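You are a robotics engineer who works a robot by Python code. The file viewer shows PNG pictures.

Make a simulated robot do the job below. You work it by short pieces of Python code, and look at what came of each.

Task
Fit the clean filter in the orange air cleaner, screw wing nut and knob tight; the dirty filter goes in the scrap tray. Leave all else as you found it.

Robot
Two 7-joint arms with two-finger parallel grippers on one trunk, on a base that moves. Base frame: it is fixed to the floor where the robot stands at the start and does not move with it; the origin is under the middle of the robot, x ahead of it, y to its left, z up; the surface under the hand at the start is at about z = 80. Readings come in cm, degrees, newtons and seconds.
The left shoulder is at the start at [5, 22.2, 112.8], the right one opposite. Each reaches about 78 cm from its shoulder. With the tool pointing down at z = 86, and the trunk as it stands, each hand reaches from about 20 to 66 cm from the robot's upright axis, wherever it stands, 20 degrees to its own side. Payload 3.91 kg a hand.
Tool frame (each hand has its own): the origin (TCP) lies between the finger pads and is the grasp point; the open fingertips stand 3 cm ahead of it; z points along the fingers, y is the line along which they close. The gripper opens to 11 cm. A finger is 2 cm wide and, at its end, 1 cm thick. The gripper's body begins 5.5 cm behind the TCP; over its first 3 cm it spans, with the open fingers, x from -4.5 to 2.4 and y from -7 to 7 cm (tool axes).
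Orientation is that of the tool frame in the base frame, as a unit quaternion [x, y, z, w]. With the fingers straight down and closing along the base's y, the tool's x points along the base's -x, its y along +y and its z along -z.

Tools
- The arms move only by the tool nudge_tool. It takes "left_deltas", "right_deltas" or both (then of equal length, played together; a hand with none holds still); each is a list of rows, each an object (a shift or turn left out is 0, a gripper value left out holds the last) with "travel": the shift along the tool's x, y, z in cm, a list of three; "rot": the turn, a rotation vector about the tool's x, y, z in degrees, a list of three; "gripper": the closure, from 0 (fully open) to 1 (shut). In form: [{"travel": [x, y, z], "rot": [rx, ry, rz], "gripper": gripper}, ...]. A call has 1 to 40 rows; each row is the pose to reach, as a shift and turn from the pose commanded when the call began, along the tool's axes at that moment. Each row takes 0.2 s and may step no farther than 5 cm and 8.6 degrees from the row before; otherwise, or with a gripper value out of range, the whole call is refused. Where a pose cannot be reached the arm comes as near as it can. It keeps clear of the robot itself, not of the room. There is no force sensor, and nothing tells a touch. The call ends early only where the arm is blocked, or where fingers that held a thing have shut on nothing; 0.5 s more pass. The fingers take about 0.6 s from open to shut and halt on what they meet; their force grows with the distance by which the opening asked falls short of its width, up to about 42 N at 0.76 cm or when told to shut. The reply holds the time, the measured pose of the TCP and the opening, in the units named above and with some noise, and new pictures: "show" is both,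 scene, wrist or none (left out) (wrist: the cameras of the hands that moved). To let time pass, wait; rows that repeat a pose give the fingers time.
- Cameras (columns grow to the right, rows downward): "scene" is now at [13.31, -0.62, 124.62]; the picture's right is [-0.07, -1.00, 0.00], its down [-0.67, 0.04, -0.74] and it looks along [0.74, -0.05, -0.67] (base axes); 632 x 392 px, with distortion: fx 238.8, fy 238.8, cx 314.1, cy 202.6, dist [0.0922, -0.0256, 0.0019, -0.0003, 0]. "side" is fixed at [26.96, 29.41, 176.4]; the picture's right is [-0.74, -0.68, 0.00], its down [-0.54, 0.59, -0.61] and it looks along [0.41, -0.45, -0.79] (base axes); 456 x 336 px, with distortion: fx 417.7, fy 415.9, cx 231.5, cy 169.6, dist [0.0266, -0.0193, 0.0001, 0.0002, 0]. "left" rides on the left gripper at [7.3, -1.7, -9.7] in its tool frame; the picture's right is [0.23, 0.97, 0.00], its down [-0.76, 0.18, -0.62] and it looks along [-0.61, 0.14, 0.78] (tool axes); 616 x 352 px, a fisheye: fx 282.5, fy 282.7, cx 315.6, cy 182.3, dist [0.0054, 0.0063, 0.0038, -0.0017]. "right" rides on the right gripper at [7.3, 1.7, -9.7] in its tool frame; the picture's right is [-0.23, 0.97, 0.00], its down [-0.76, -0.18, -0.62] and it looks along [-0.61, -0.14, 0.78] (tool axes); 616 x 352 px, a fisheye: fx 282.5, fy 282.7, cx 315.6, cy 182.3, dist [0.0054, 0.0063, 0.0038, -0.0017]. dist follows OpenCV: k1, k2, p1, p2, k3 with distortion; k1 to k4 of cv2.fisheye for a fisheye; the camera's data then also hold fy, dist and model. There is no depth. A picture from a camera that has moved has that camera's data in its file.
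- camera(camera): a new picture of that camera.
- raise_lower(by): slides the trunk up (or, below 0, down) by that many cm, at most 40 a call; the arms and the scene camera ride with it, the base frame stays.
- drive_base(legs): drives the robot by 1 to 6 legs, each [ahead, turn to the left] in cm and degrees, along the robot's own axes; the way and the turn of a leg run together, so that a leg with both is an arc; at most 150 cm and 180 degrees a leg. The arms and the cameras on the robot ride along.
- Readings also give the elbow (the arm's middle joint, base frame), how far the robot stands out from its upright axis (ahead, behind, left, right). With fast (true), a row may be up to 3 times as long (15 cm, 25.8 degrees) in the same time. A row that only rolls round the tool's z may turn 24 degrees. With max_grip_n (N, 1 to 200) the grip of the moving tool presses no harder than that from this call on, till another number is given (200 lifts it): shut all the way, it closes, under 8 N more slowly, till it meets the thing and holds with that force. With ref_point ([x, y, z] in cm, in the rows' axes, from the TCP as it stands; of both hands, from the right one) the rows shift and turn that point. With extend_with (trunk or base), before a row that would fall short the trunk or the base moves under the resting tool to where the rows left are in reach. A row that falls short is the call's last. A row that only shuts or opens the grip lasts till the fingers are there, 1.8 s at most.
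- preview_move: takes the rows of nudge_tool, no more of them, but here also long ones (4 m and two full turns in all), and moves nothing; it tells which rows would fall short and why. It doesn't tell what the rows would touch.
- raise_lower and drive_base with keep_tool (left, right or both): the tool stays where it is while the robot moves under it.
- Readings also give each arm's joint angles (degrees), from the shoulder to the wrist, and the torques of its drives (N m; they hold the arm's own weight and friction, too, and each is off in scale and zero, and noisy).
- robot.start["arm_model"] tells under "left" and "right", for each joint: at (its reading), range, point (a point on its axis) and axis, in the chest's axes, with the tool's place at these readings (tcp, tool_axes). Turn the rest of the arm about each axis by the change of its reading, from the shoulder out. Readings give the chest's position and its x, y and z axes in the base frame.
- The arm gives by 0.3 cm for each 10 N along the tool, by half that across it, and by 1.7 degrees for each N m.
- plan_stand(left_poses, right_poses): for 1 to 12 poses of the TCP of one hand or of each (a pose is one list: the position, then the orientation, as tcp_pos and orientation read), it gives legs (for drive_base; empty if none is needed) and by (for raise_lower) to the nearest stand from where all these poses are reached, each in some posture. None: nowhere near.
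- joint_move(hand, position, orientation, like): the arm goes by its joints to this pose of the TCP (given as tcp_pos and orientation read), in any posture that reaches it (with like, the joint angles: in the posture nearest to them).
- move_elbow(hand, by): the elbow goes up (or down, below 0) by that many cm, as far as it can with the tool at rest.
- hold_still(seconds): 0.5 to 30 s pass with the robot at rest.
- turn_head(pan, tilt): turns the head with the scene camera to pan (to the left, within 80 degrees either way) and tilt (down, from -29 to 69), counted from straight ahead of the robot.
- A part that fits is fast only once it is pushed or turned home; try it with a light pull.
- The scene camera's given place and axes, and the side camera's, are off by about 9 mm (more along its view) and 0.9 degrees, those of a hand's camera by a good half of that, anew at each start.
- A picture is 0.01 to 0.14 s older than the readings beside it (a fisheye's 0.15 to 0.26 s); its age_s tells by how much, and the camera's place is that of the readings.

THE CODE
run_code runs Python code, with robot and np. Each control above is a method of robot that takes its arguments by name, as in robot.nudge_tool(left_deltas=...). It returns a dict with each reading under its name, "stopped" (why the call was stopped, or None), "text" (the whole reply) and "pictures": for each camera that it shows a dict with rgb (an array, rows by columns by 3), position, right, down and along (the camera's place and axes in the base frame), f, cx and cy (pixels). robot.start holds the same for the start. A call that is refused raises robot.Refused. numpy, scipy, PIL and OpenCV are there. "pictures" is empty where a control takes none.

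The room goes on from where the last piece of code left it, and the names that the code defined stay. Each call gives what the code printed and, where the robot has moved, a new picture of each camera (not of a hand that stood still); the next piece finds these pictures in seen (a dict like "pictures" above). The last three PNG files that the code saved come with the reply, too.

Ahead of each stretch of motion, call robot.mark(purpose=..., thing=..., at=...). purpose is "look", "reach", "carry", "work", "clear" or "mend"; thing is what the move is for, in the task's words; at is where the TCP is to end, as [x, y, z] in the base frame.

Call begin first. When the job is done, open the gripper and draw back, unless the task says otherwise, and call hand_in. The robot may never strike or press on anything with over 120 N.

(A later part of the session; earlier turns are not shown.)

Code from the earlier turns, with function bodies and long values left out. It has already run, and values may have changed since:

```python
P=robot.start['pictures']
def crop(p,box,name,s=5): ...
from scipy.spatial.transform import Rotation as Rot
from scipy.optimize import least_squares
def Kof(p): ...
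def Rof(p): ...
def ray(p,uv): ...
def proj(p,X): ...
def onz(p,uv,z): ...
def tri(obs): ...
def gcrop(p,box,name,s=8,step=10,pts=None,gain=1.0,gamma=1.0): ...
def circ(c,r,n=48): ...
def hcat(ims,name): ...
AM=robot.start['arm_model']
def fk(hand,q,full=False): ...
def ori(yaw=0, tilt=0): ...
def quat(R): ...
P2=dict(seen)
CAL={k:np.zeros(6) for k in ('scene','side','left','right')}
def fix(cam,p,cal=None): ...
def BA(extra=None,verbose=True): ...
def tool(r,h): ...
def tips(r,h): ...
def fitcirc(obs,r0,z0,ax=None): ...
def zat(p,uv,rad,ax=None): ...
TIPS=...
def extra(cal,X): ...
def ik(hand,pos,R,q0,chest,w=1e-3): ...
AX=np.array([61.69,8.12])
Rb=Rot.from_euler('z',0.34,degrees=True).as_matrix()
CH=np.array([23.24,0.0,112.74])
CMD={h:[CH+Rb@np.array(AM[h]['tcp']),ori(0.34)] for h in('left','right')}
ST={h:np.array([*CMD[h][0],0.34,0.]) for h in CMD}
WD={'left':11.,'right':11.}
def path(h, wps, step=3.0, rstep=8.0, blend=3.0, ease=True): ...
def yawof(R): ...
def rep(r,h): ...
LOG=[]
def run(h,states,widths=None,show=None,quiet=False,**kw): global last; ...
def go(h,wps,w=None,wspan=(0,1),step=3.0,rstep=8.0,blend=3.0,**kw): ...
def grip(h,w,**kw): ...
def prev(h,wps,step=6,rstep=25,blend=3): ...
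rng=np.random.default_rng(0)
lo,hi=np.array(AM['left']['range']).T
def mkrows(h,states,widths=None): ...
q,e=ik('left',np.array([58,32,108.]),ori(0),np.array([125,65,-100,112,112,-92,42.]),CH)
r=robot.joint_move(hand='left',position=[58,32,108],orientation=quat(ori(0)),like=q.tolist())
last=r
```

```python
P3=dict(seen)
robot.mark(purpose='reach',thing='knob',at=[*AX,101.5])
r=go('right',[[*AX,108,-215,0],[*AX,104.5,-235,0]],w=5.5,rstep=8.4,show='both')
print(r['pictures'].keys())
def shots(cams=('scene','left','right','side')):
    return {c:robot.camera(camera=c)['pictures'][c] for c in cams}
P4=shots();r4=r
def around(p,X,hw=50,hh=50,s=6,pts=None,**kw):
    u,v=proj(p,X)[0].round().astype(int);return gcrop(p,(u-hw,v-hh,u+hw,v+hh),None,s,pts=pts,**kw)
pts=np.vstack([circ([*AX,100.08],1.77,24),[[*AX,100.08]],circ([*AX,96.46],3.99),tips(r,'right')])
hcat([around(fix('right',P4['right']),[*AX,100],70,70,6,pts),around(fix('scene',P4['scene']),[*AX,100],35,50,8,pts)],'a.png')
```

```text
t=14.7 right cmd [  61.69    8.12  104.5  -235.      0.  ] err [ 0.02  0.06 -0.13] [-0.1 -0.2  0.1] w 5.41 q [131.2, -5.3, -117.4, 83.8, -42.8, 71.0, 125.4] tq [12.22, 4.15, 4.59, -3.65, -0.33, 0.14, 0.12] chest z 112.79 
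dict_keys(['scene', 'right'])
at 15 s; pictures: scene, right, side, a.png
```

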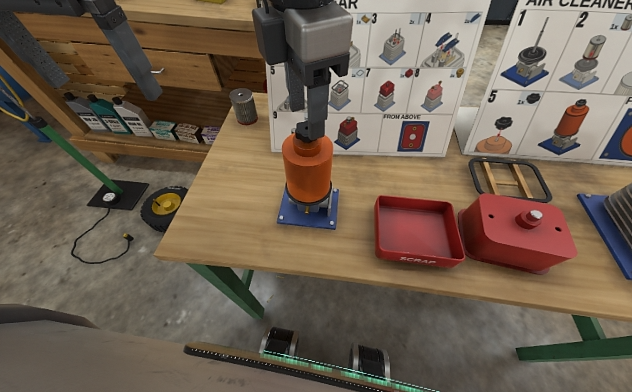

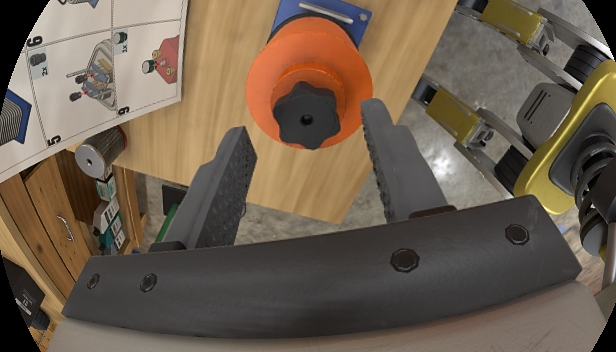

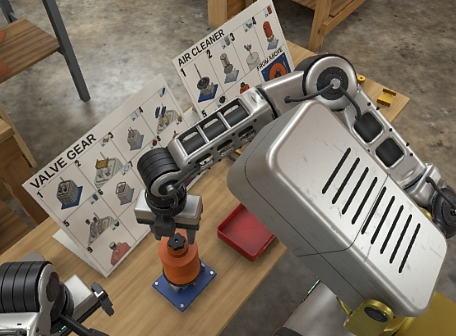

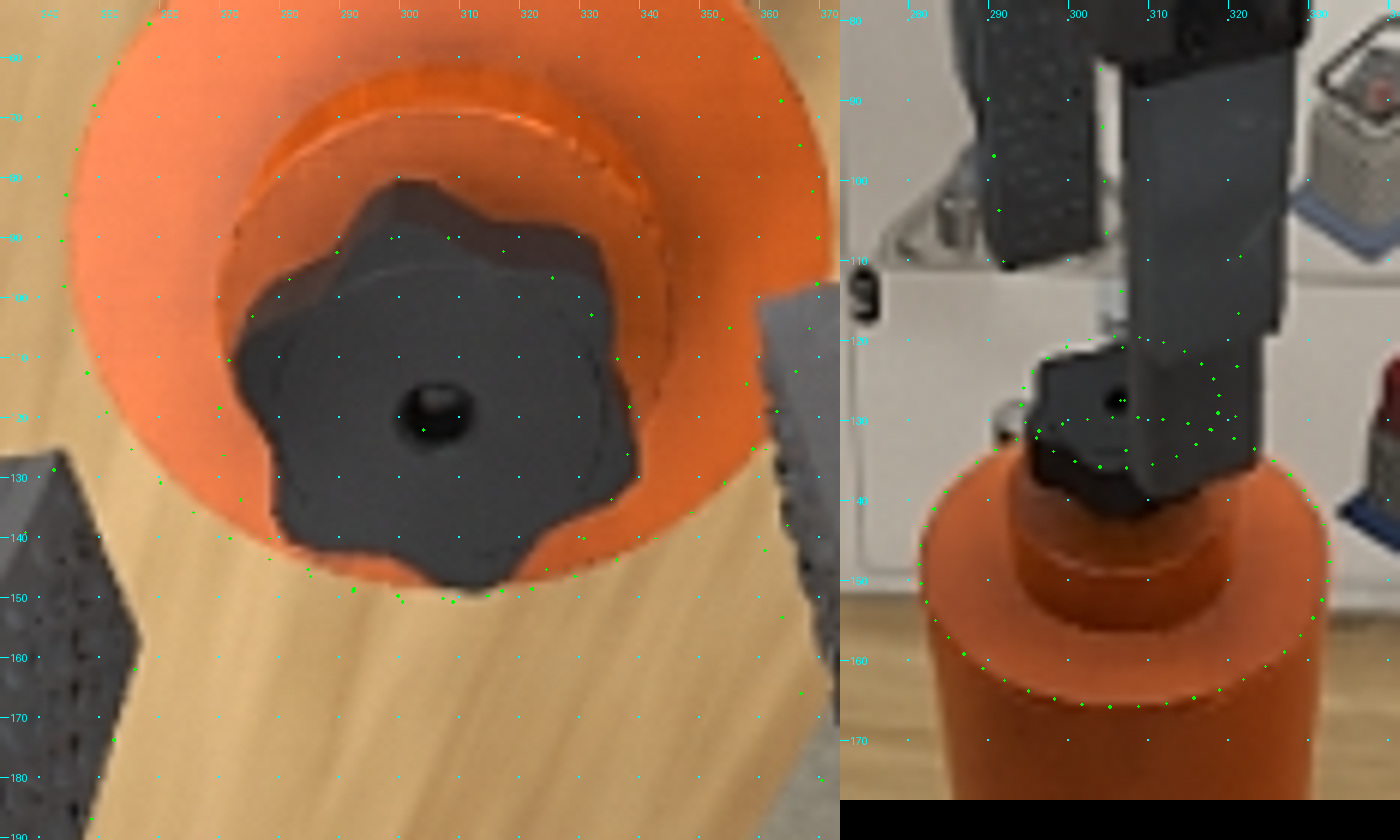

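```python
def nomcam(h):
    p=P[h];q={k:v for k,v in p.items() if k!='rgb'};s=1 if h=='right' else -1
    R=np.array([[-0.2275*s,0.9738,0],[-0.7613,-0.178*s,-0.6235],[-0.6072,-0.1418*s,0.7818]]);u,_,vt=np.linalg.svd(R)
    q['position']=np.array([7.3,1.7*s,-9.7]);q['right'],q['down'],q['along']=u@vt;return q
TOBS={'left':[((sx,sy*5.5,3),uv) for (sx,sy),uv in TIPS[0][3].items()],'right':[((sx,sy*5.495,3),uv) for (sx,sy),uv in TIPS[1][3].items()]}
TOBS['right']+=[((1,-2.705,3),(244,125.3)),((-1,-2.705,3),(257.3,157.7)),((1,2.705,3),(359.3,99.8))]
TC={}
def calhand(h):
    def f(x):
        c=fix(h,nomcam(h),{h:x});return np.concatenate([np.ravel([(proj(c,Xt)[0]-uv)/.6 for Xt,uv in TOBS[h]]),(x-CAL[h])/np.array([.15,.15,.15,.2,.2,.2])])
    s=least_squares(f,CAL[h]);TC[h]=fix(h,nomcam(h),{h:s.x});print(h,s.x.round(2),s.fun.round(1),TC[h]['position'])
calhand('left');calhand('right')
def fkpose(r,h):
    p,R=fk(h,r[h+'_joint angles']);return CH+Rb@p,Rb@R
def hcam(h,pic,pose=None):
    t,R=pose if pose is not None else (ST[h][:3],ori(*ST[h][3:]))
    q=dict(TC[h]);q['rgb']=pic['rgb'];q['position']=t+R@TC[h]['position']
    for k in('right','down','along'): q[k]=R@TC[h][k]
    return q
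print('cmd',onz(hcam('right',P4['right']),(306,119.4),100.08))
print('read',onz(hcam('right',P4['right'],tool(r4,'right')),(306,119.4),100.08))
print('fk',fkpose(r4,'right')[0],onz(hcam('right',P4['right'],fkpose(r4,'right')),(306,119.4),100.08))
print('fk left',fkpose(r4,'left')[0],r4['left_tcp_pos'])
for i in range(4):
    c=robot.camera(camera='right');print(c.get('right_tcp_pos'),c['pictures']['right']['position'],c.get('time_s'))
print(c.keys())
```

```text
left [-0.02 -0.17  0.76 -0.06  0.44  0.24] [ 0.2 -1.2 -0.1  1.9  1.  -0.4 -1.4 -0.2 -0.6  0.  -0.1  0.   0.4  0.5] [ 6.96366771 -1.64246991 -8.99609564]
right [ 0.5   0.26  1.48  0.45 -0.16  0.54] [-0.8 -0.7  0.4  0.7  0.1 -1.   0.   0.8  0.5 -1.5  0.9  1.1 -1.1  0.9
 -0.1  1.1  0.2  0.6 -0.1 -0.2] [ 6.09148135  1.92835043 -8.70506028]
cmd [ 61.6376037    8.22290193 100.08      ]
read [ 61.69223612   8.21345344 100.08      ]
fk [ 61.69240414   8.07239967 104.43488374] [ 61.65853703   8.13356632 100.08      ]
fk left [ 58.13906425  31.95399614 108.00551562] [58.05, 32.2, 107.96]
None [ 64.42   1.15 114.25] None
None [ 64.42   1.15 114.25] None
None [ 64.42   1.15 114.25] None
None [ 64.42   1.15 114.25] None
dict_keys(['stopped', 'text', 'taken', 'pictures'])
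at 15 s; pictures: none, as the robot has not moved
```

```python
AX=np.array([61.67,8.15])
go('right',[[*AX,101.5,-235,0]],step=1.5)
r=grip('right',0)
print(fkpose(r,'right')[0])
P5=shots()
hcat([gcrop(P5['right'],(240,90,380,220),None,6,gamma=.7),gcrop(P5['scene'],(270,90,345,180),None,8,gamma=.7)],'a.png')
```

```text
t=15.8 right cmd [  61.67    8.15  101.5  -235.      0.  ] err [-0.12 -0.02 -0.06] [-0.2 -0.   0.1] w 5.41 q [129.0, -6.2, -119.4, 85.7, -44.6, 66.9, 126.7] tq [12.13, 4.57, 4.79, -3.3, -0.29, -0.02, 0.13] chest z 112.79 
t=16.4 right cmd [  61.67    8.15  101.5  -235.      0.  ] err [-0.12 -0.02 -0.02] [-0.2 -0.   0.1] w 3.41 q [129.0, -6.2, -119.4, 85.7, -44.6, 67.0, 126.6] tq [12.49, 4.71, 4.41, -2.97, -0.5, -0.07, 0.1] chest z 112.79 
[ 61.64428569   8.09704659 101.49236147]
at 16 s; pictures: scene, right, side, a.png
```

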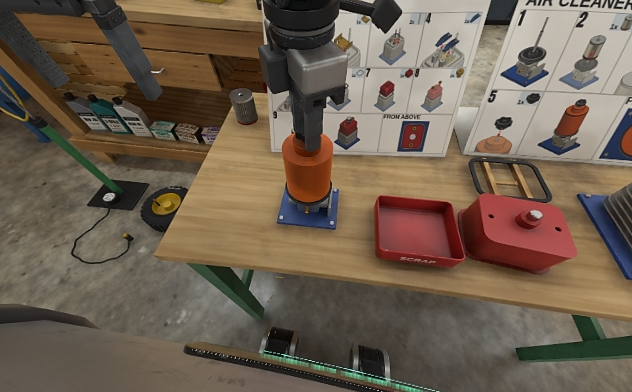

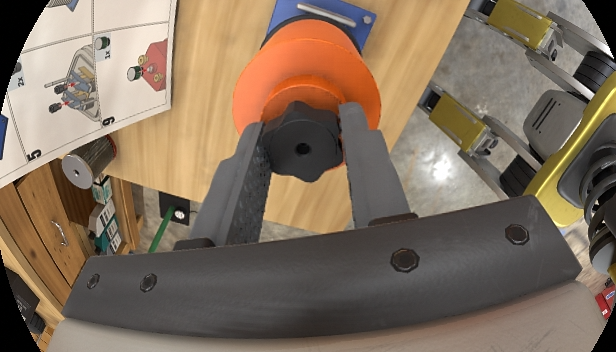

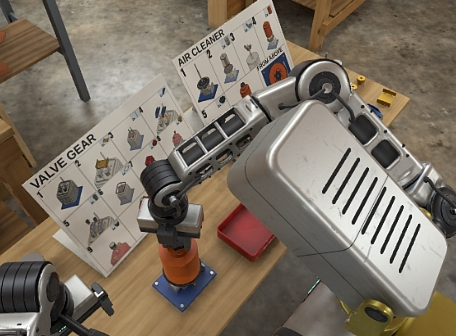

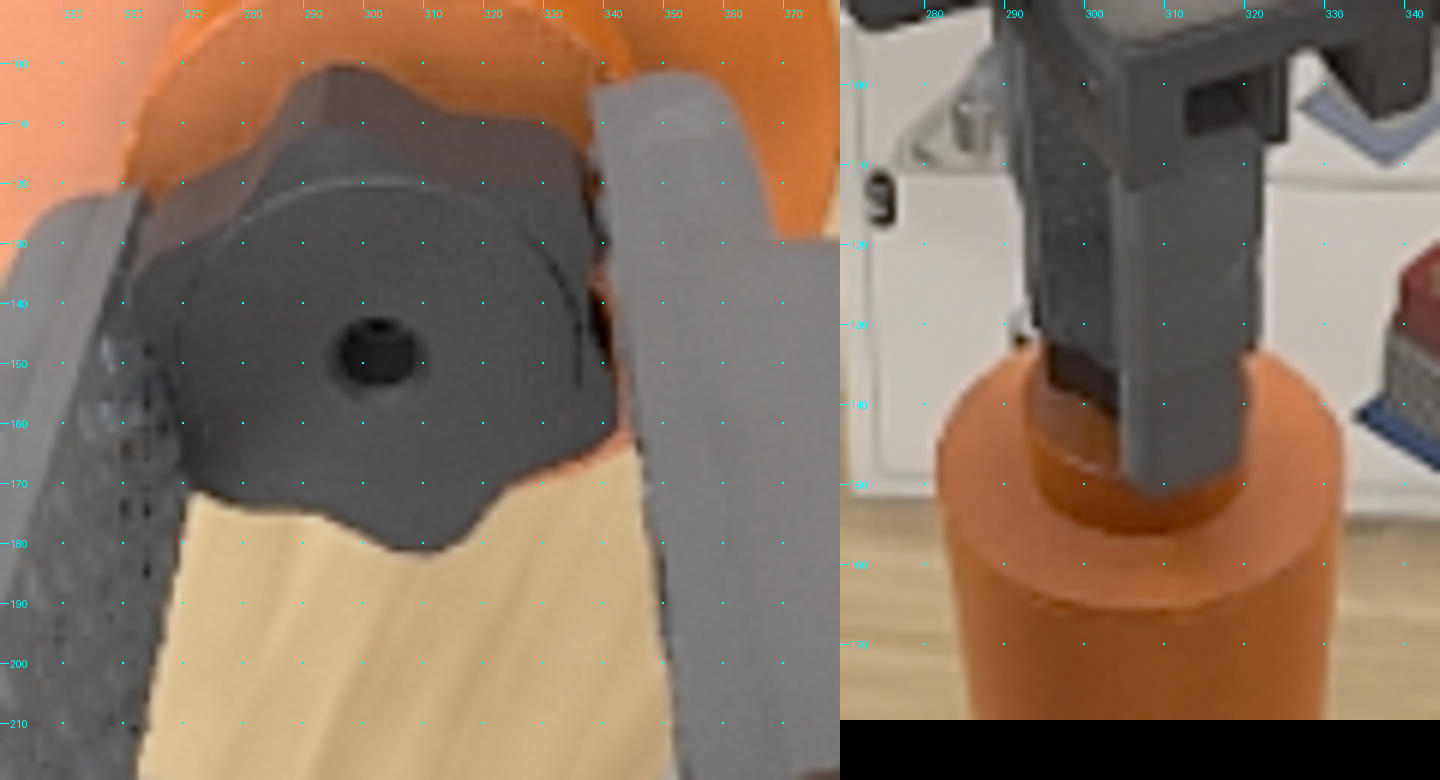

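```python
def rep(r,h):
    p,R=fkpose(r,h);e=np.degrees(Rot.from_matrix(R@ori(*ST[h][3:]).T).as_rotvec())
    print(f"t={r['time_s']} {h} cmd",ST[h].round(2),'fkerr',(p-ST[h][:3]).round(2),e.round(1),'rd',(np.array(r[h+'_tcp_pos'])-ST[h][:3]).round(2),'w',r[h+'_grip_width'],'q',r[h+'_joint angles'],'tq',r[h+'_joint torques'],'cz',r['chest position'][2],'STOP '+str(r['stopped']) if r['stopped'] else '')
def roll(h,deg,dz=0,rs=8.4,**kw):
    s=ST[h].copy();s[3]+=deg;s[2]+=dz
    return go(h,[s],rstep=rs,**kw)
robot.mark(purpose='work',thing='knob: unscrew',at=[*AX,101.5])
roll('right',6,rs=3)
roll('right',24,rs=6)
P6=shots()
hcat([gcrop(P6['right'],(240,90,380,220),None,6,gamma=.7),gcrop(P6['scene'],(270,90,345,180),None,8,gamma=.7)],'a.png')
```

```text
t=17.5 right cmd [  61.67    8.15  101.5  -229.      0.  ] fkerr [-0.   -0.06  0.  ] [-0.1 -0.1 -0.3] rd [-0.13 -0.03 -0.02] w 3.41 q [128.2, -5.7, -118.5, 85.7, -45.8, 67.6, 121.8] tq [12.53, 5.35, 4.98, -4.17, -0.76, -0.15, 0.0] cz 112.79 
t=18.9 right cmd [  61.67    8.15  101.5  -205.      0.  ] fkerr [-0.09 -0.09 -0.02] [-0.1 -0.2 -0.1] rd [-0.15 -0.06 -0.01] w 3.41 q [125.0, -4.0, -114.7, 86.0, -50.8, 70.3, 100.5] tq [11.86, 4.08, 5.13, -4.3, -0.77, -0.14, 0.06] cz 112.79
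at 19 s; pictures: scene, right, side, a.png
```

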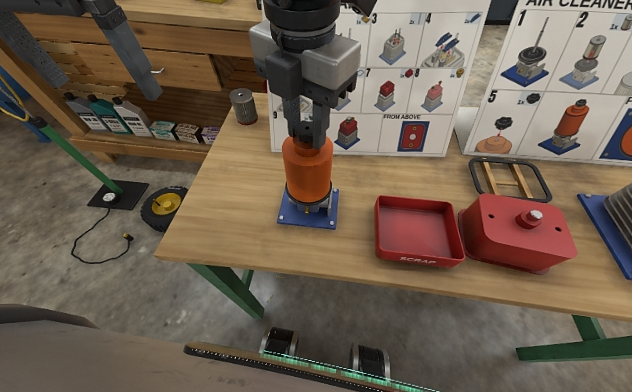

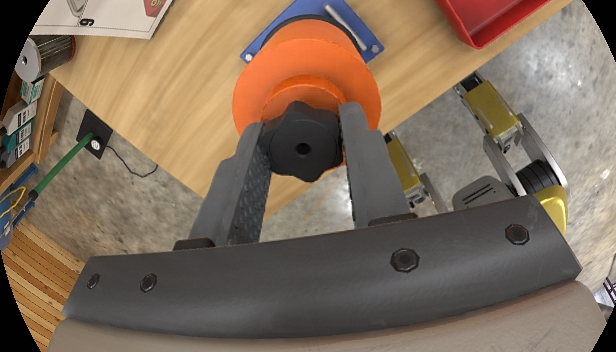

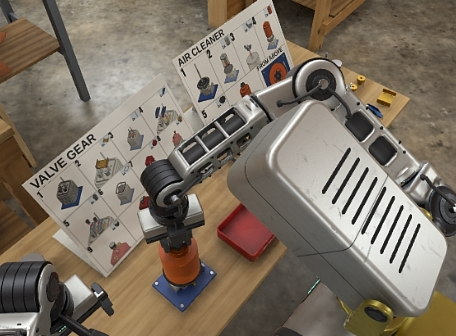

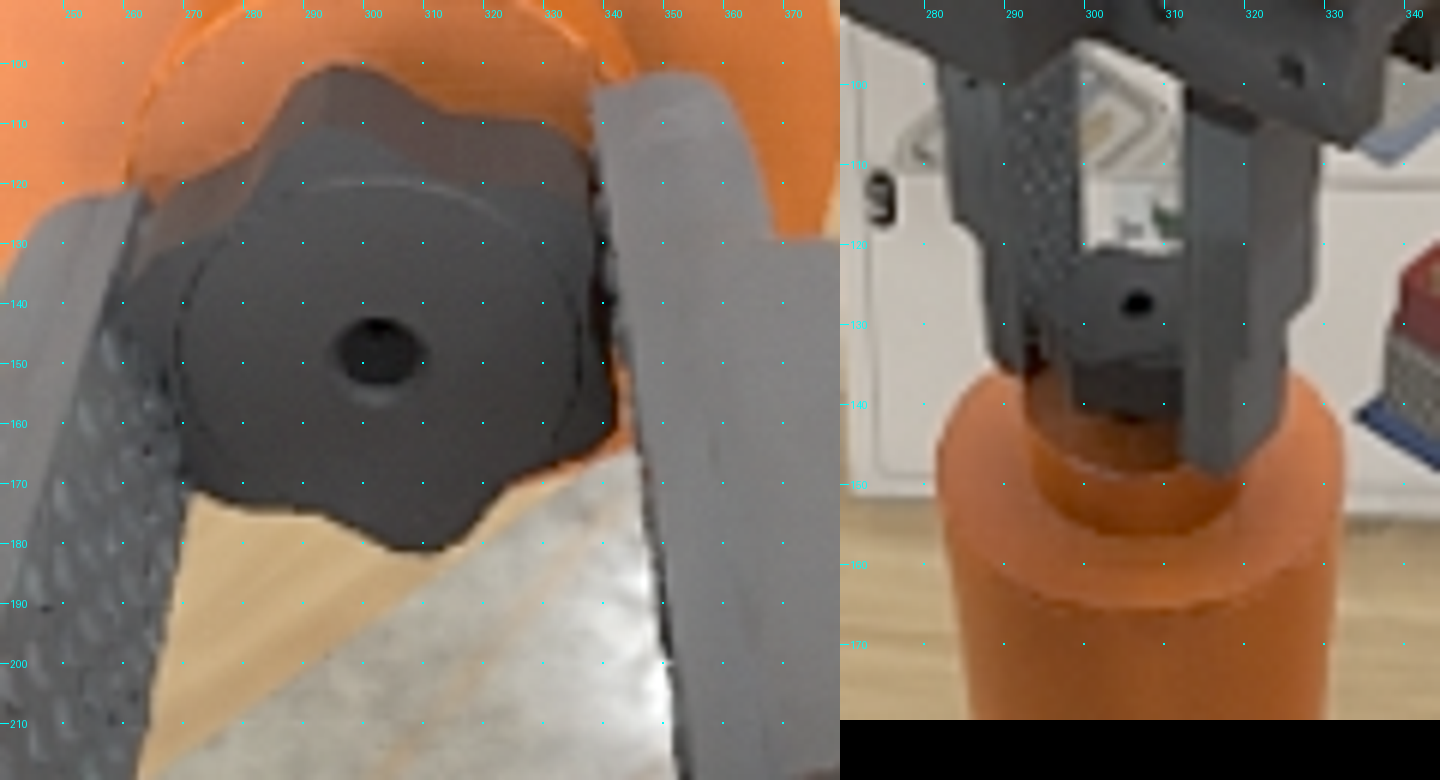

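```python
prev('right',[[*AX,101.65,65,0]])
try:
    r=roll('right',270,dz=0.15,rs=18)
except robot.Refused as e:
    print('refused',e); r=roll('right',270,dz=0.15)
P7=shots()
hcat([gcrop(P7['right'],(230,30,390,200),None,5,gamma=.7),gcrop(P7['scene'],(270,90,345,180),None,8,gamma=.7)],'a.png')
hcat([gcrop(P5['left'],(10,60,110,150),None,7,gamma=.7),gcrop(P7['left'],(10,60,110,150),None,7,gamma=.7)],'b.png')
```

```text
11 every row is in reach
t=22.8 right cmd [ 61.67   8.15 101.65  65.     0.  ] fkerr [ 0.09 -0.05 -0.04] [ 0.1  0.1 -0.2] rd [ 0.06  0.04 -0.11] w 3.41 q [101.5, 0.8, -88.1, 85.4, -78.6, 92.8, -159.4] tq [13.81, 0.35, 7.95, -1.23, -0.42, -0.4, -0.03] cz 112.73
at 23 s; pictures: scene, right, side, a.png, b.png
```

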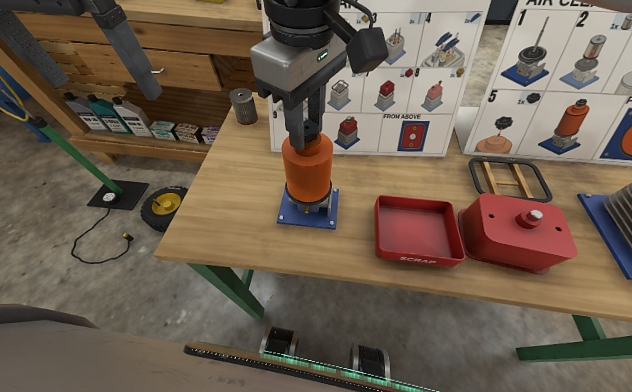

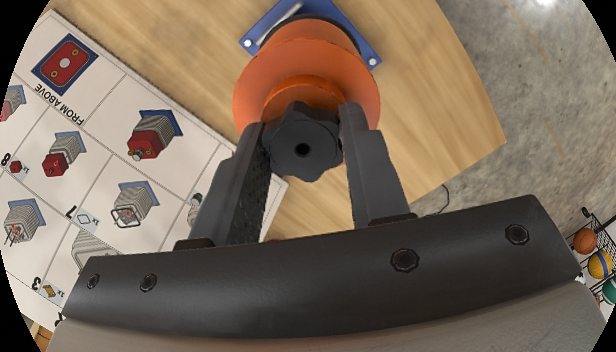

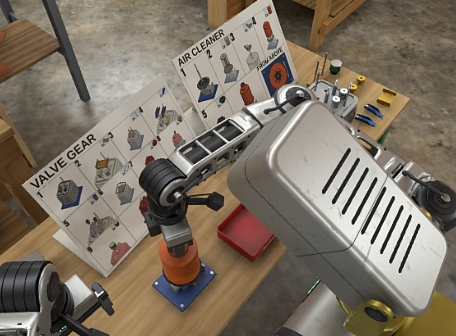

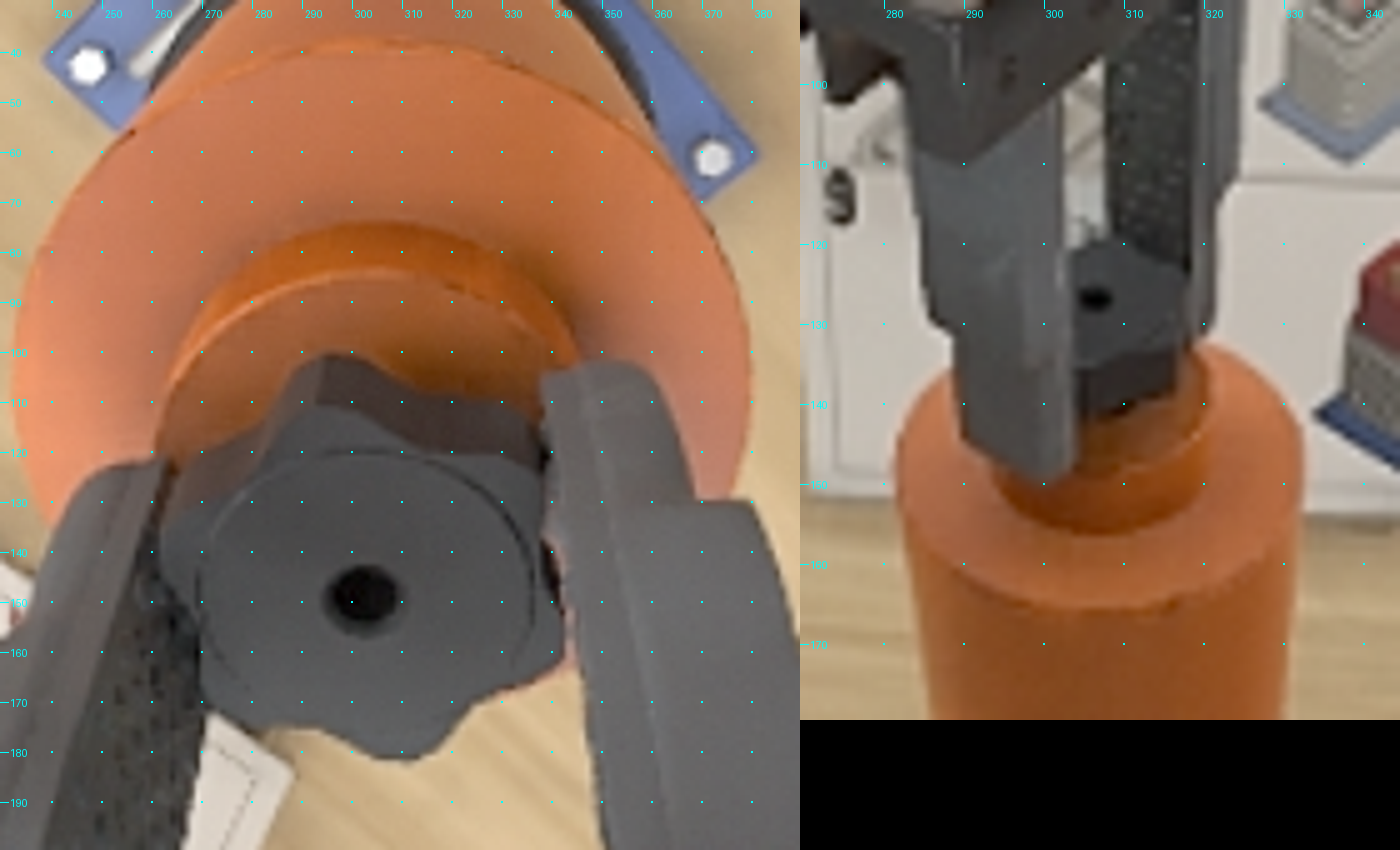

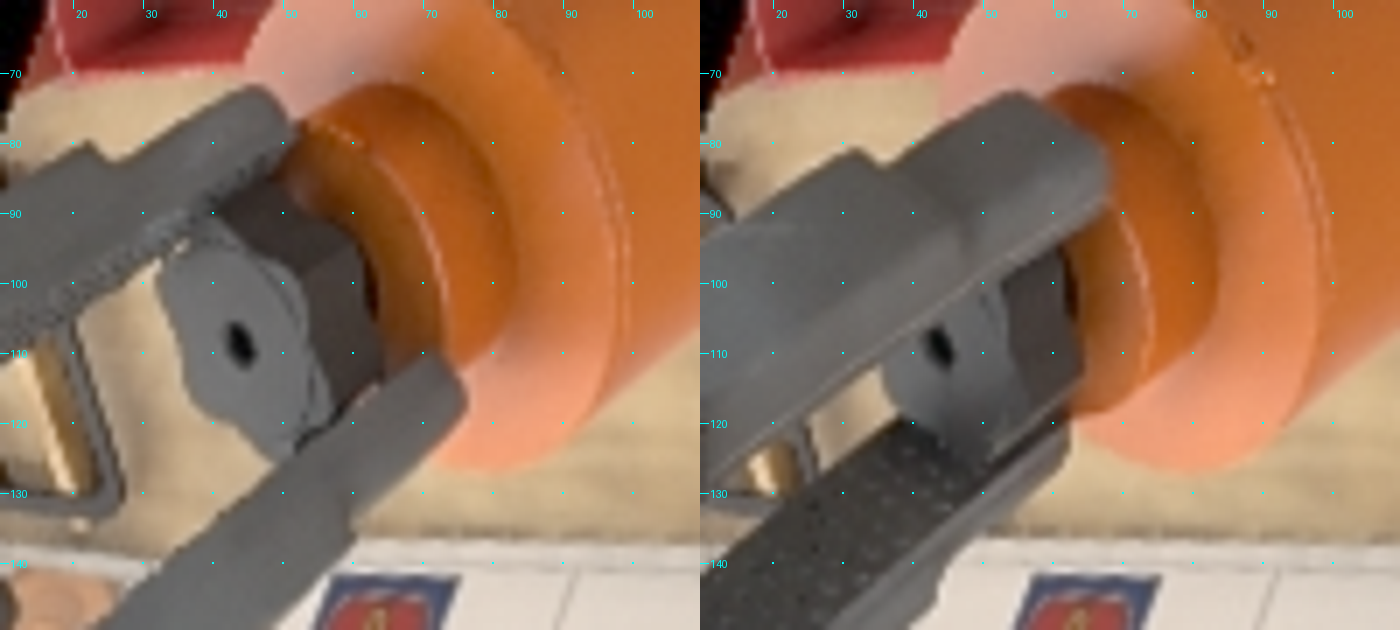

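```python
def dark(p,uv,rad=4):
    g=p['rgb'].astype(float).mean(2);u,v=uv
    for _ in range(4):
        yy,xx=np.mgrid[int(v)-rad-1:int(v)+rad+3,int(u)-rad-1:int(u)+rad+3];m=np.hypot(xx-u,yy-v)<=rad
        s=g[yy,xx];th=(s[m].min()+np.percentile(s[m],70))/2;w=np.clip(th-s,0,None)*m
        u,v=(w*xx).sum()/w.sum(),(w*yy).sum()/w.sum()
    return np.array([u,v]).round(2)
def zon(p,uv,ax=None):
    ax=AX if ax is None else ax
    o,d=ray(p,uv);t=-((o[:2]-ax)@d[:2])/(d[:2]@d[:2]);return (o+t*d).round(2)
SC=fix('scene',P2['scene'])
def sc(p): q=dict(SC);q['rgb']=p['rgb'];return q
def knobz(PP):
    a=dark(PP['scene'],(306.4,126.5));b=dark(PP['left'],(43.5,109));c=dark(PP['right'],(302,149),9)
    print('scene',a,zon(SC,a),'left',b,zon(hcam('left',PP['left']),b),'in hand',c)
knobz(P6);knobz(P7)
def seg(a,b,rs):
    a=np.array(a,float);b=np.array(b,float);n=int(np.ceil(abs(b[3]-a[3])/rs-1));w=np.array([.5]+[1.]*max(n,0)+[.5]);u=np.cumsum(w)/w.sum()
    return [a+(b-a)*t for t in u]
def stroke(h,y0,y1,z0,z1,wopen,rs=20,**kw):
    s0=ST[h].copy();a=np.array([*AX,z0,y0,0]);b=np.array([*AX,z1,y1,0])
    back=seg(s0,a,23);fw=seg(a,b,rs)
    S_=[s0]+back+[a]+fw;W=[wopen]+[None]*len(back)+[0]+[None]*len(fw)
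    if len(S_)>40:
        k=len(back)+2;run(h,S_[:k],W[:k],**kw);return run(h,S_[k:],W[k:],**kw)
    return run(h,S_,W,**kw)
r=stroke('right',-235,65,101.58,101.95,5.0)
P8=shots();knobz(P8)
```

```text
scene [306.75 127.6 ] [ 61.68   8.1  100.05] left [ 43.86 108.73] [ 61.55   8.09 100.27] in hand [302.88 147.69]
scene [306.4  126.97] [ 61.67   8.14 100.16] left [ 43.93 109.11] [ 61.58   8.11 100.28] in hand [301.98 148.65]
t=30.6 right cmd [ 61.67   8.15 101.95  65.     0.  ] fkerr [ 0.   -0.1  -0.28] [-0.1 -0.   0.2] rd [-0.09 -0.02 -0.22] w 3.39 q [101.9, 0.8, -88.4, 85.6, -78.3, 92.7, -159.6] tq [15.51, 0.54, 9.67, -1.52, -0.36, -0.37, 0.1] cz 112.73 
scene [306.35 126.94] [ 61.67   8.15 100.16] left [ 43.27 109.35] [ 61.56   8.1  100.36] in hand [302.63 149.9 ]
at 31 s; pictures: scene, side
```

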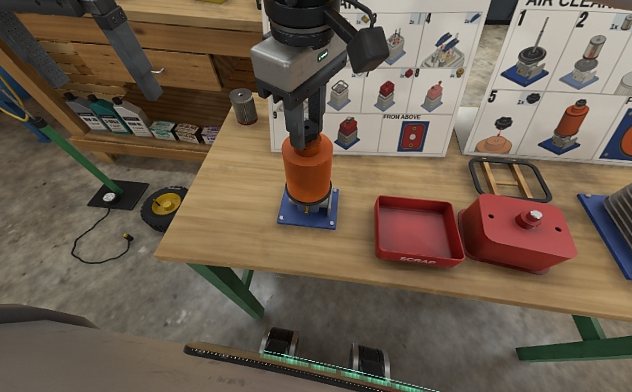

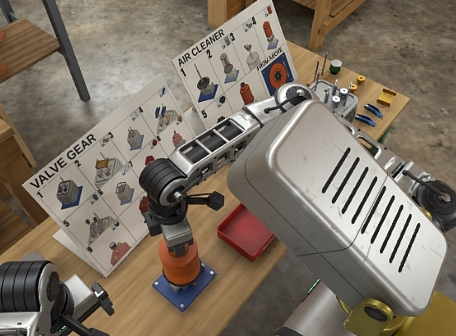

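```python
nk=2
for i in range(3):
    z0=101.5+0.085*nk
    r=stroke('right',-235,65,z0,z0+0.085+0.28,5.0);nk+=1
    PP=shots(('scene','left','right'));knobz(PP)
    if fkpose(r,'right')[0][2]-ST['right'][2]>-0.13: break
print(nk)
hcat([gcrop(PP['right'],(230,30,390,200),None,4,gamma=.7),gcrop(PP['scene'],(280,100,335,170),None,8,gamma=.7),gcrop(PP['left'],(20,70,100,140),None,6,gamma=.7)],'a.png')
```

```text
t=38.4 right cmd [ 61.67   8.15 102.04  65.     0.  ] fkerr [ 0.05 -0.04 -0.35] [ 0.2  0.  -0.1] rd [ 0.11  0.06 -0.23] w 3.39 q [101.1, 0.8, -87.5, 85.5, -79.1, 93.3, -159.3] tq [14.14, 0.15, 8.27, -0.23, 0.24, 0.17, 0.01] cz 112.92 
scene [306.71 127.04] [ 61.68   8.1  100.15] left [ 42.86 110.43] [ 61.61   8.12 100.46] in hand [302.14 147.38]
t=46.3 right cmd [ 61.67   8.15 102.12  65.     0.  ] fkerr [ 0.01 -0.04 -0.3 ] [ 0.3 -0.1 -0. ] rd [ 0.04  0.03 -0.36] w 3.39 q [101.0, 0.9, -87.1, 85.7, -79.3, 93.5, -159.2] tq [15.47, 1.33, 9.29, -0.19, 0.04, 0.11, 0.06] cz 112.76 
scene [306.7 126.5] [ 61.68   8.1  100.24] left [ 42.21 110.27] [ 61.57   8.1  100.52] in hand [302.09 147.72]
t=54.2 right cmd [ 61.67   8.15 102.2   65.     0.  ] fkerr [-0.01  0.02  0.03] [ 0.1 -0.   0.1] rd [ 0.06  0.03 -0.14] w 3.39 q [101.5, 0.6, -86.9, 85.2, -78.8, 94.0, -159.4] tq [12.67, 0.36, 7.02, -0.67, -0.22, -0.03, 0.18] cz 112.72 
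scene [306.46 123.63] [ 61.68   8.12 100.72] left [ 48.98 102.91] [61.39  8.02 99.44] in hand [301.98 147.34]
5
at 54 s; pictures: scene, right, side, a.png
```

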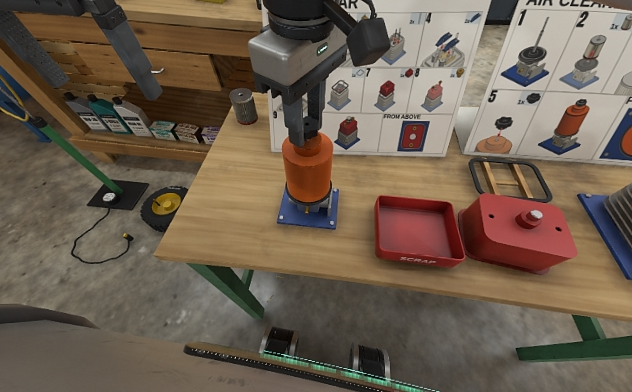

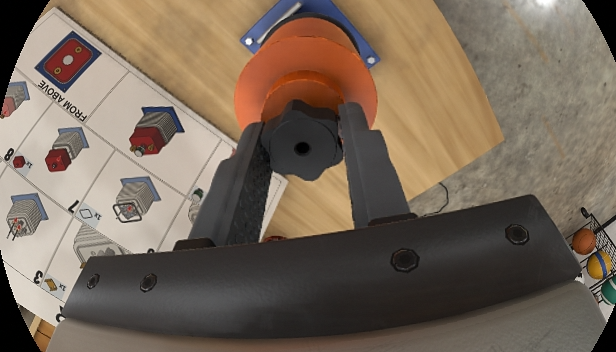

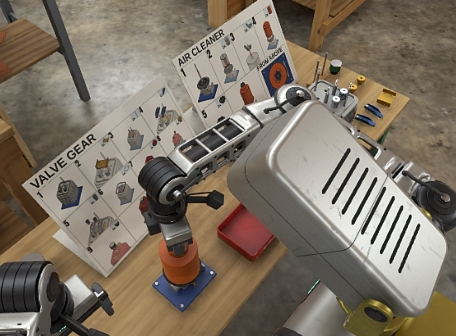

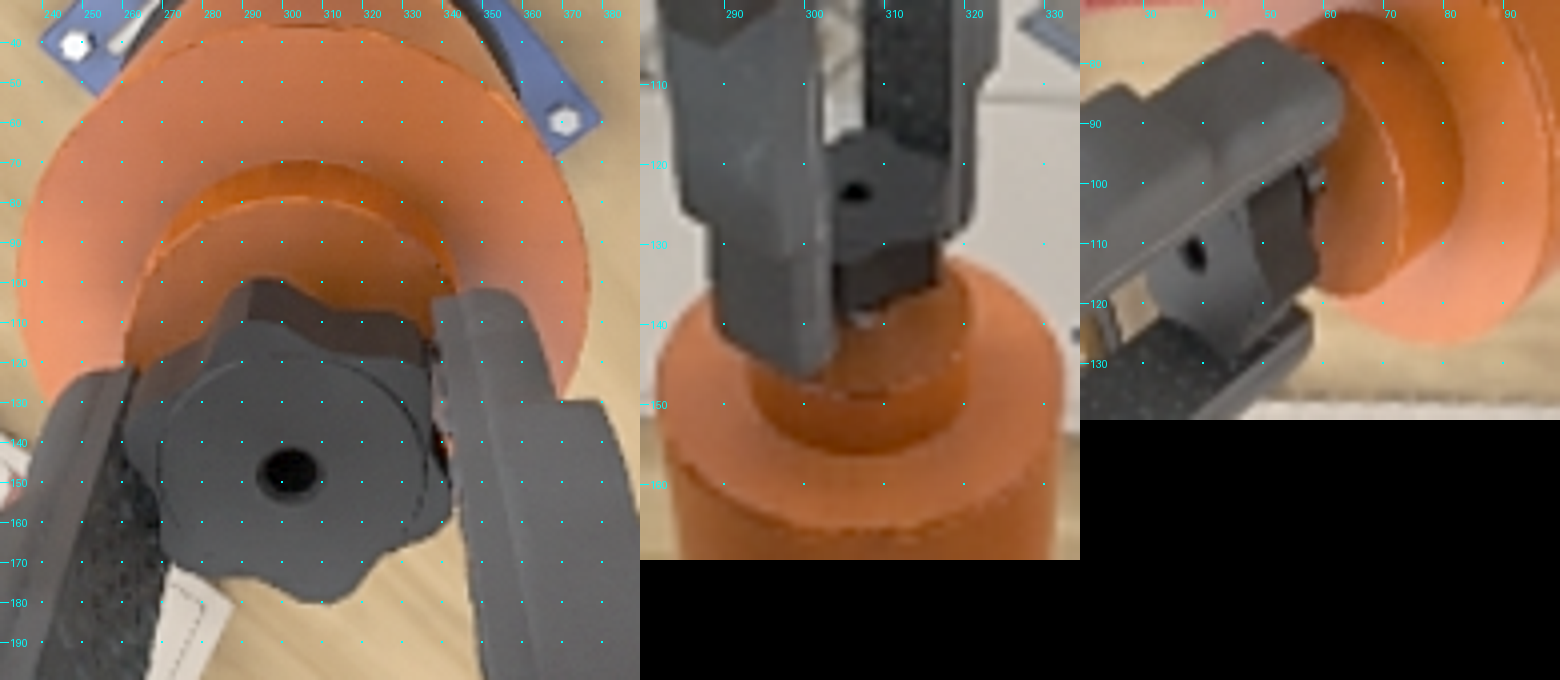

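```python
KN=np.array([72.,-11.]);Pfree=PP
robot.mark(purpose='carry',thing='knob: set aside on the table',at=[*KN,83.6])
go('right',[[*AX,105,65,0]],step=1.2)
r=go('right',[[*AX,106.5,65,0],[70.5,-8,103,15,0],[*KN,92,5,0],[*KN,84.4,5,0]],step=3.5,blend=5)
PP=shots();print(dark(PP['right'],(302,148),9))
hcat([gcrop(sc(PP['scene']),(280,110,335,170),None,10,gamma=.7),gcrop(PP['left'],(20,70,100,140),None,8,gamma=.7)],'a.png');P9=PP
```

```text
t=55.7 right cmd [ 61.67   8.15 105.    65.     0.  ] fkerr [0.01 0.07 0.16] [ 0.  -0.  -0.1] rd [0.  0.2 0.1] w 3.39 q [104.2, 0.0, -84.6, 83.0, -76.5, 96.9, -160.1] tq [12.55, 1.48, 6.64, -1.35, -0.33, 0.0, 0.12] cz 112.72 
t=58.7 right cmd [ 72.  -11.   84.4   5.    0. ] fkerr [ 0.29  0.01 -0.12] [-0.1 -0.1 -0. ] rd [ 0.22  0.17 -0.15] w 3.39 q [85.4, 26.7, -101.2, 83.7, -92.8, 76.4, -126.9] tq [15.0, -0.66, 6.62, -0.2, -0.11, 0.01, 0.14] cz 112.7 
[302.04 147.1 ]
at 59 s; pictures: scene, right, side, a.png
```

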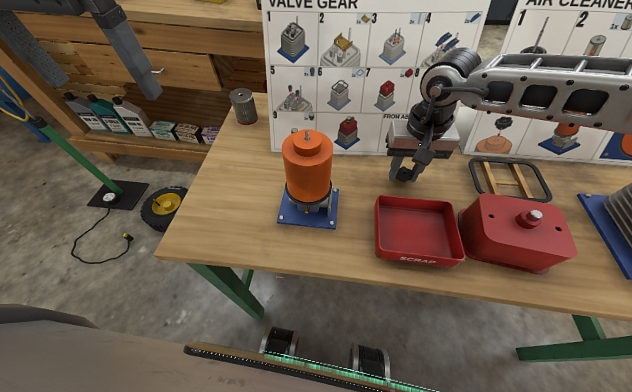

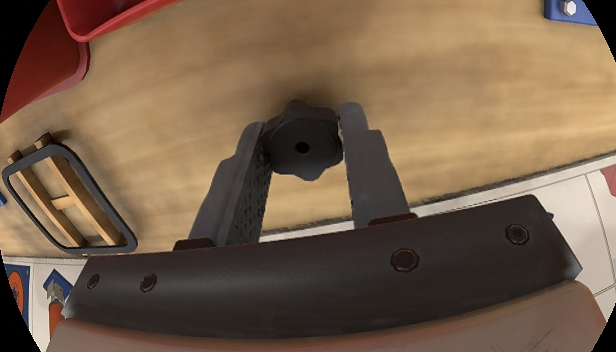

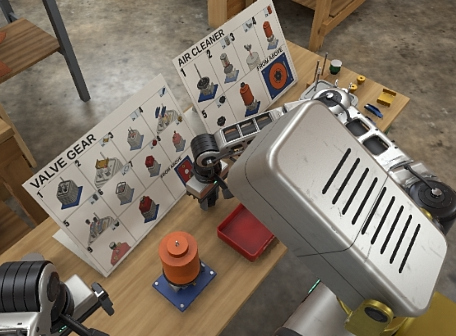

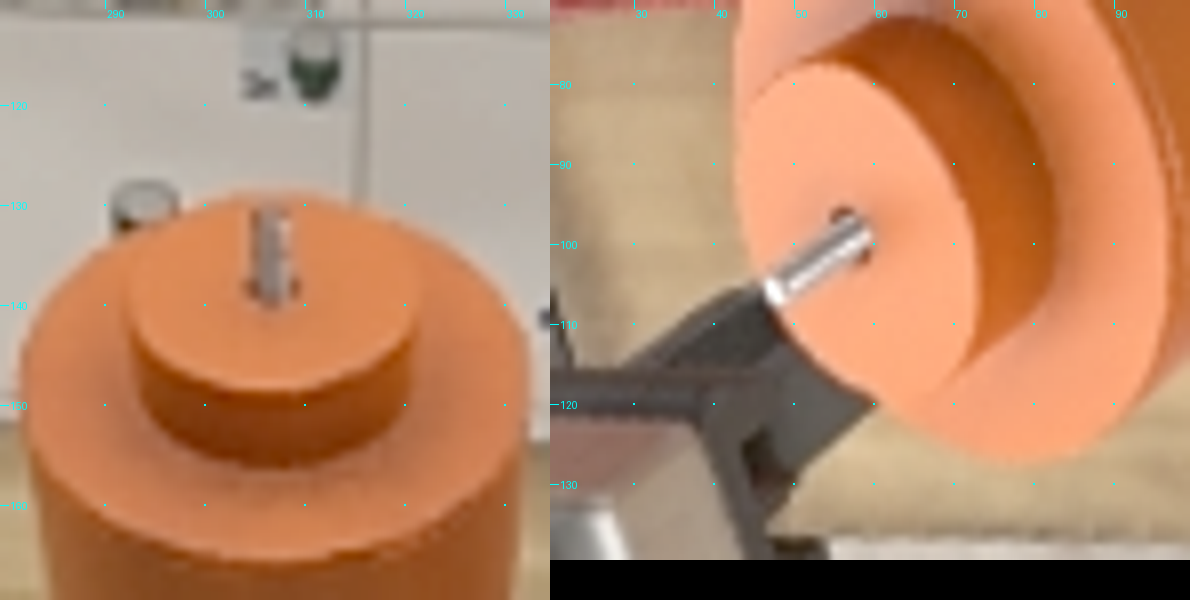

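```python
print(zon(SC,(306.5,131)),zon(hcam('left',PP['left']),(47.5,106)))
r=go('right',[[*KN,83.6,5,0]],step=0.4)
PP=shots(('right','scene'));print(dark(PP['right'],(302,148),9))
gcrop(PP['scene'],(380,150,440,200),'a.png',12,gamma=.6)
```

```text
[61.67  8.15 99.45] [61.53  8.09 99.75]
t=59.8 right cmd [ 72.  -11.   83.6   5.    0. ] fkerr [ 0.09 -0.03  0.07] [-0.  -0.   0.1] rd [ 0.17 -0.01 -0.01] w 3.39 q [84.8, 26.8, -101.5, 83.9, -93.3, 75.8, -126.8] tq [14.82, -0.4, 6.63, 0.26, -0.19, 0.04, 0.14] cz 112.7 
[302.   146.97]
at 60 s; pictures: scene, right, side, a.png
```

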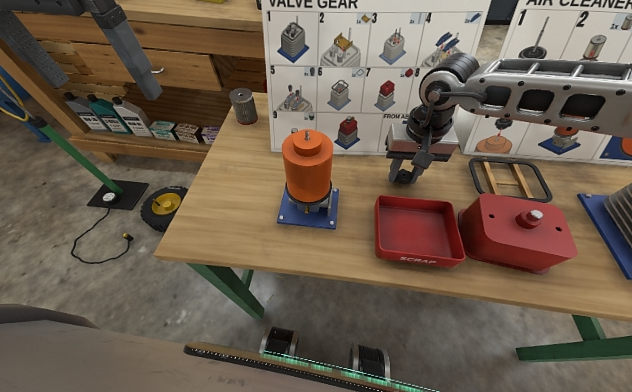

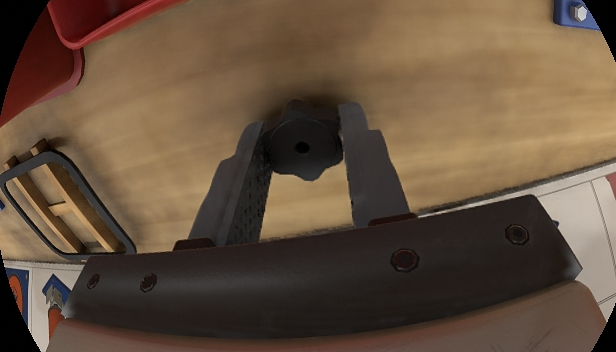

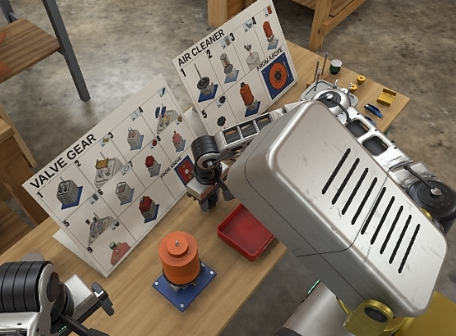

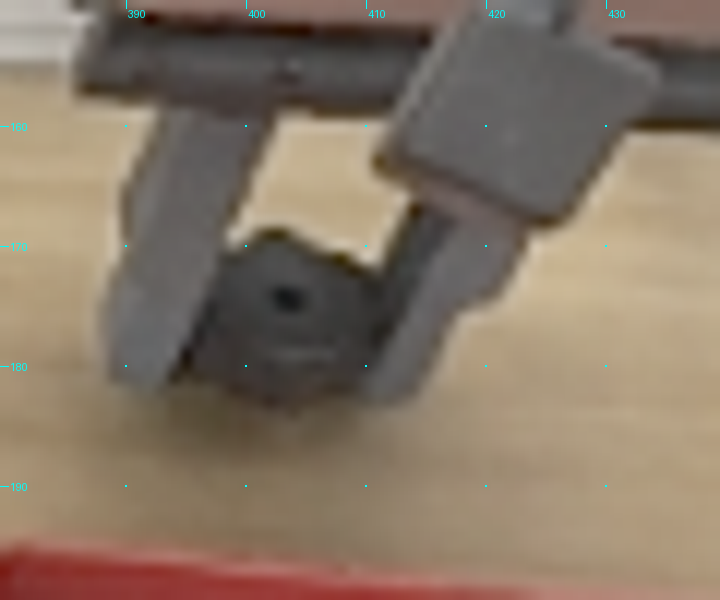

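```python
r=go('right',[[*KN,83.45,5,0]],step=0.4)
robot.mark(purpose='clear',thing='knob',at=[64,-16,106])
r=run('right',[ST['right']]*2,[3.8,5.5])
PP=shots(('right',));print(dark(PP['right'],(302,148),9));PKN=PP
r=go('right',[[*KN,95,5,0],[64,-16,106,0,0]],step=3.5,blend=5)
P10=shots()
hcat([gcrop(PKN['right'],(230,80,390,200),None,5,gamma=.6),gcrop(P10['scene'],(380,150,440,200),None,10,gamma=.6)],'a.png')
prev('left',[[*AX,108,0,0],[*AX,96.3,0,0],[*AX,111.5,0,0],[58,25,111.5,0,0],[58,25,89.5,0,0]])
```

```text
t=60.1 right cmd [ 72.   -11.    83.45   5.     0.  ] fkerr [ 0.13 -0.05  0.14] [-0.  -0.1  0.1] rd [ 0.04 -0.01  0.06] w 3.39 q [84.7, 26.8, -101.5, 83.8, -93.4, 75.7, -126.8] tq [14.31, -0.31, 6.85, -0.2, -0.29, -0.05, 0.06] cz 112.7 
t=61.5 right cmd [ 72.   -11.    83.45   5.     0.  ] fkerr [ 0.13 -0.05  0.14] [-0.  -0.1  0.1] rd [0.04 0.   0.05] w 5.49 q [84.7, 26.8, -101.5, 83.8, -93.4, 75.7, -126.8] tq [14.96, -0.43, 5.99, 0.4, -0.14, -0.04, 0.13] cz 112.7 
[300.98 135.94]
t=63.8 right cmd [ 64. -16. 106.   0.   0.] fkerr [ 0.09 -0.05 -0.15] [ 0.2  0.  -0.2] rd [ 0.02  0.1  -0.21] w 5.49 q [107.9, 43.3, -89.0, 106.6, -73.5, 98.7, -114.8] tq [11.57, -1.6, 6.41, -1.7, -0.15, 0.08, 0.08] cz 112.7 
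14 every row is in reach
at 64 s; pictures: scene, right, side, a.png
```

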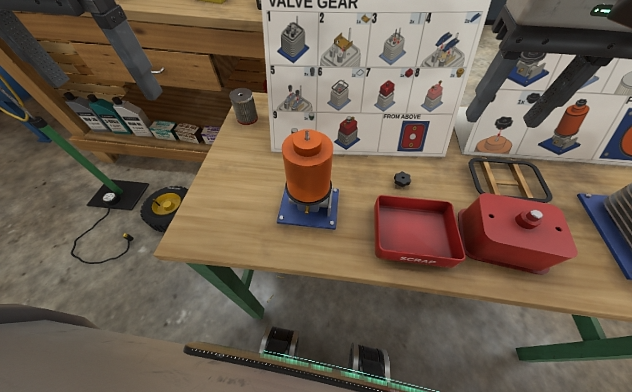

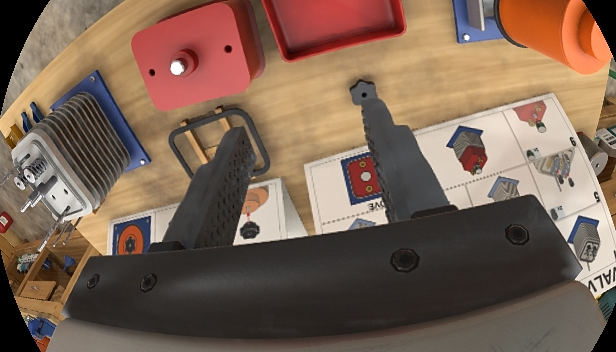

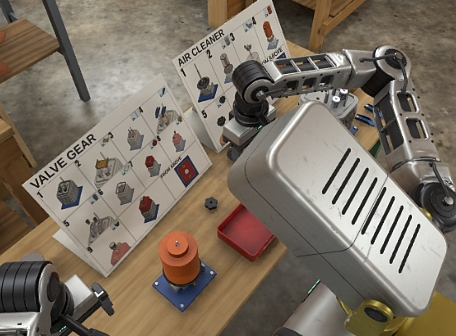

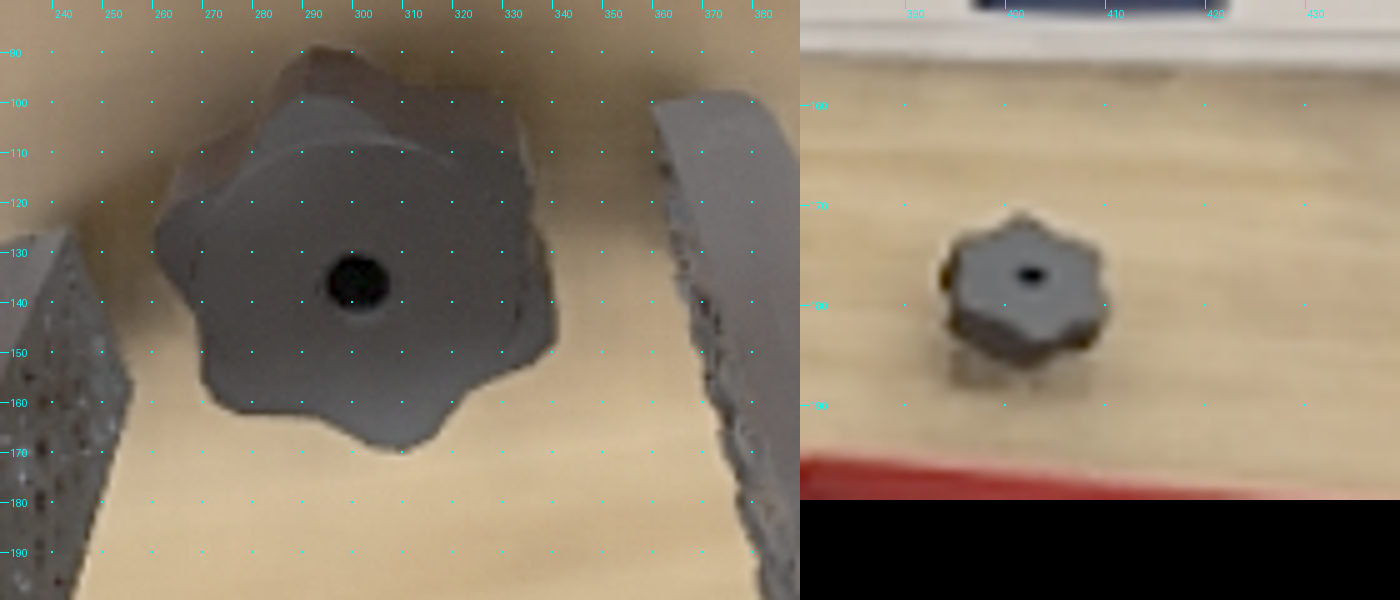

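```python
rKN=LOG[-2][2];r10=LOG[-1][2]
c1=hcam('right',PKN['right'],fkpose(rKN,'right'));c2=hcam('right',P10['right'],fkpose(r10,'right'))
u2=dark(P10['right'],(364,94),4);us=dark(P10['scene'],(402.6,177),3)
print(u2,us)
print(tri([(c1,(301,136.8)),(c2,u2),(SC,us)]),tri([(c1,(301,136.8)),(SC,us)]),tri([(c2,u2),(SC,us)]))
for z in(81.3,81.6,81.9,82.14): print(z,onz(c1,(301,136.8),z).round(2),onz(c2,u2,z).round(2),onz(SC,us,z).round(2),np.linalg.norm(onz(c1,(260.5,128),z)-onz(c1,(341.3,146.5),z)).round(2),np.linalg.norm(onz(c1,(294,98.5),z)-onz(c1,(310,170),z)).round(2))
c0=hcam('right',P6['right'],(np.array([*AX,101.5]),ori(-205)))
print(onz(c0,(302,149.5),100.08),np.linalg.norm(onz(c0,(294,110.7),100.08)-onz(c0,(310,181.7),100.08)))
hcat([gcrop(P9['right'],(250,80,360,200),None,6,gamma=.6),gcrop(PKN['right'],(250,80,360,200),None,6,gamma=.6)],'a.png')
hcat([gcrop(P10['side'],(195,190,230,220),None,14,gamma=.6),gcrop(P10['right'],(340,70,390,115),None,10,gamma=.6),around(hcam('left',P10['left']),[*KN,81],20,20,12,gamma=.6)],'b.png')
```

```text
[363.57  94.48] [402.64 177.03]
(array([ 71.84, -11.13,  81.42]), [0.12, 0.09, 0.05]) (array([ 72.25, -11.25,  80.92]), [0.01, 0.01]) (array([ 71.77, -11.11,  81.42]), [0.03, 0.03])
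81.3 [ 72.04 -11.19  81.3 ] [ 71.79 -11.12  81.3 ] [ 71.9  -11.13  81.3 ] 3.75 3.75
81.6 [ 71.88 -11.15  81.6 ] [ 71.67 -11.15  81.6 ] [ 71.63 -11.03  81.6 ] 3.65 3.65
81.9 [ 71.71 -11.1   81.9 ] [ 71.55 -11.18  81.9 ] [ 71.36 -10.94  81.9 ] 3.54 3.55
82.14 [ 71.57 -11.07  82.14] [ 71.45 -11.2   82.14] [ 71.14 -10.86  82.14] 3.46 3.47
[ 61.66525134   8.23304275 100.08      ] 3.6056241284321695
at 64 s; pictures: a.png, b.png
```

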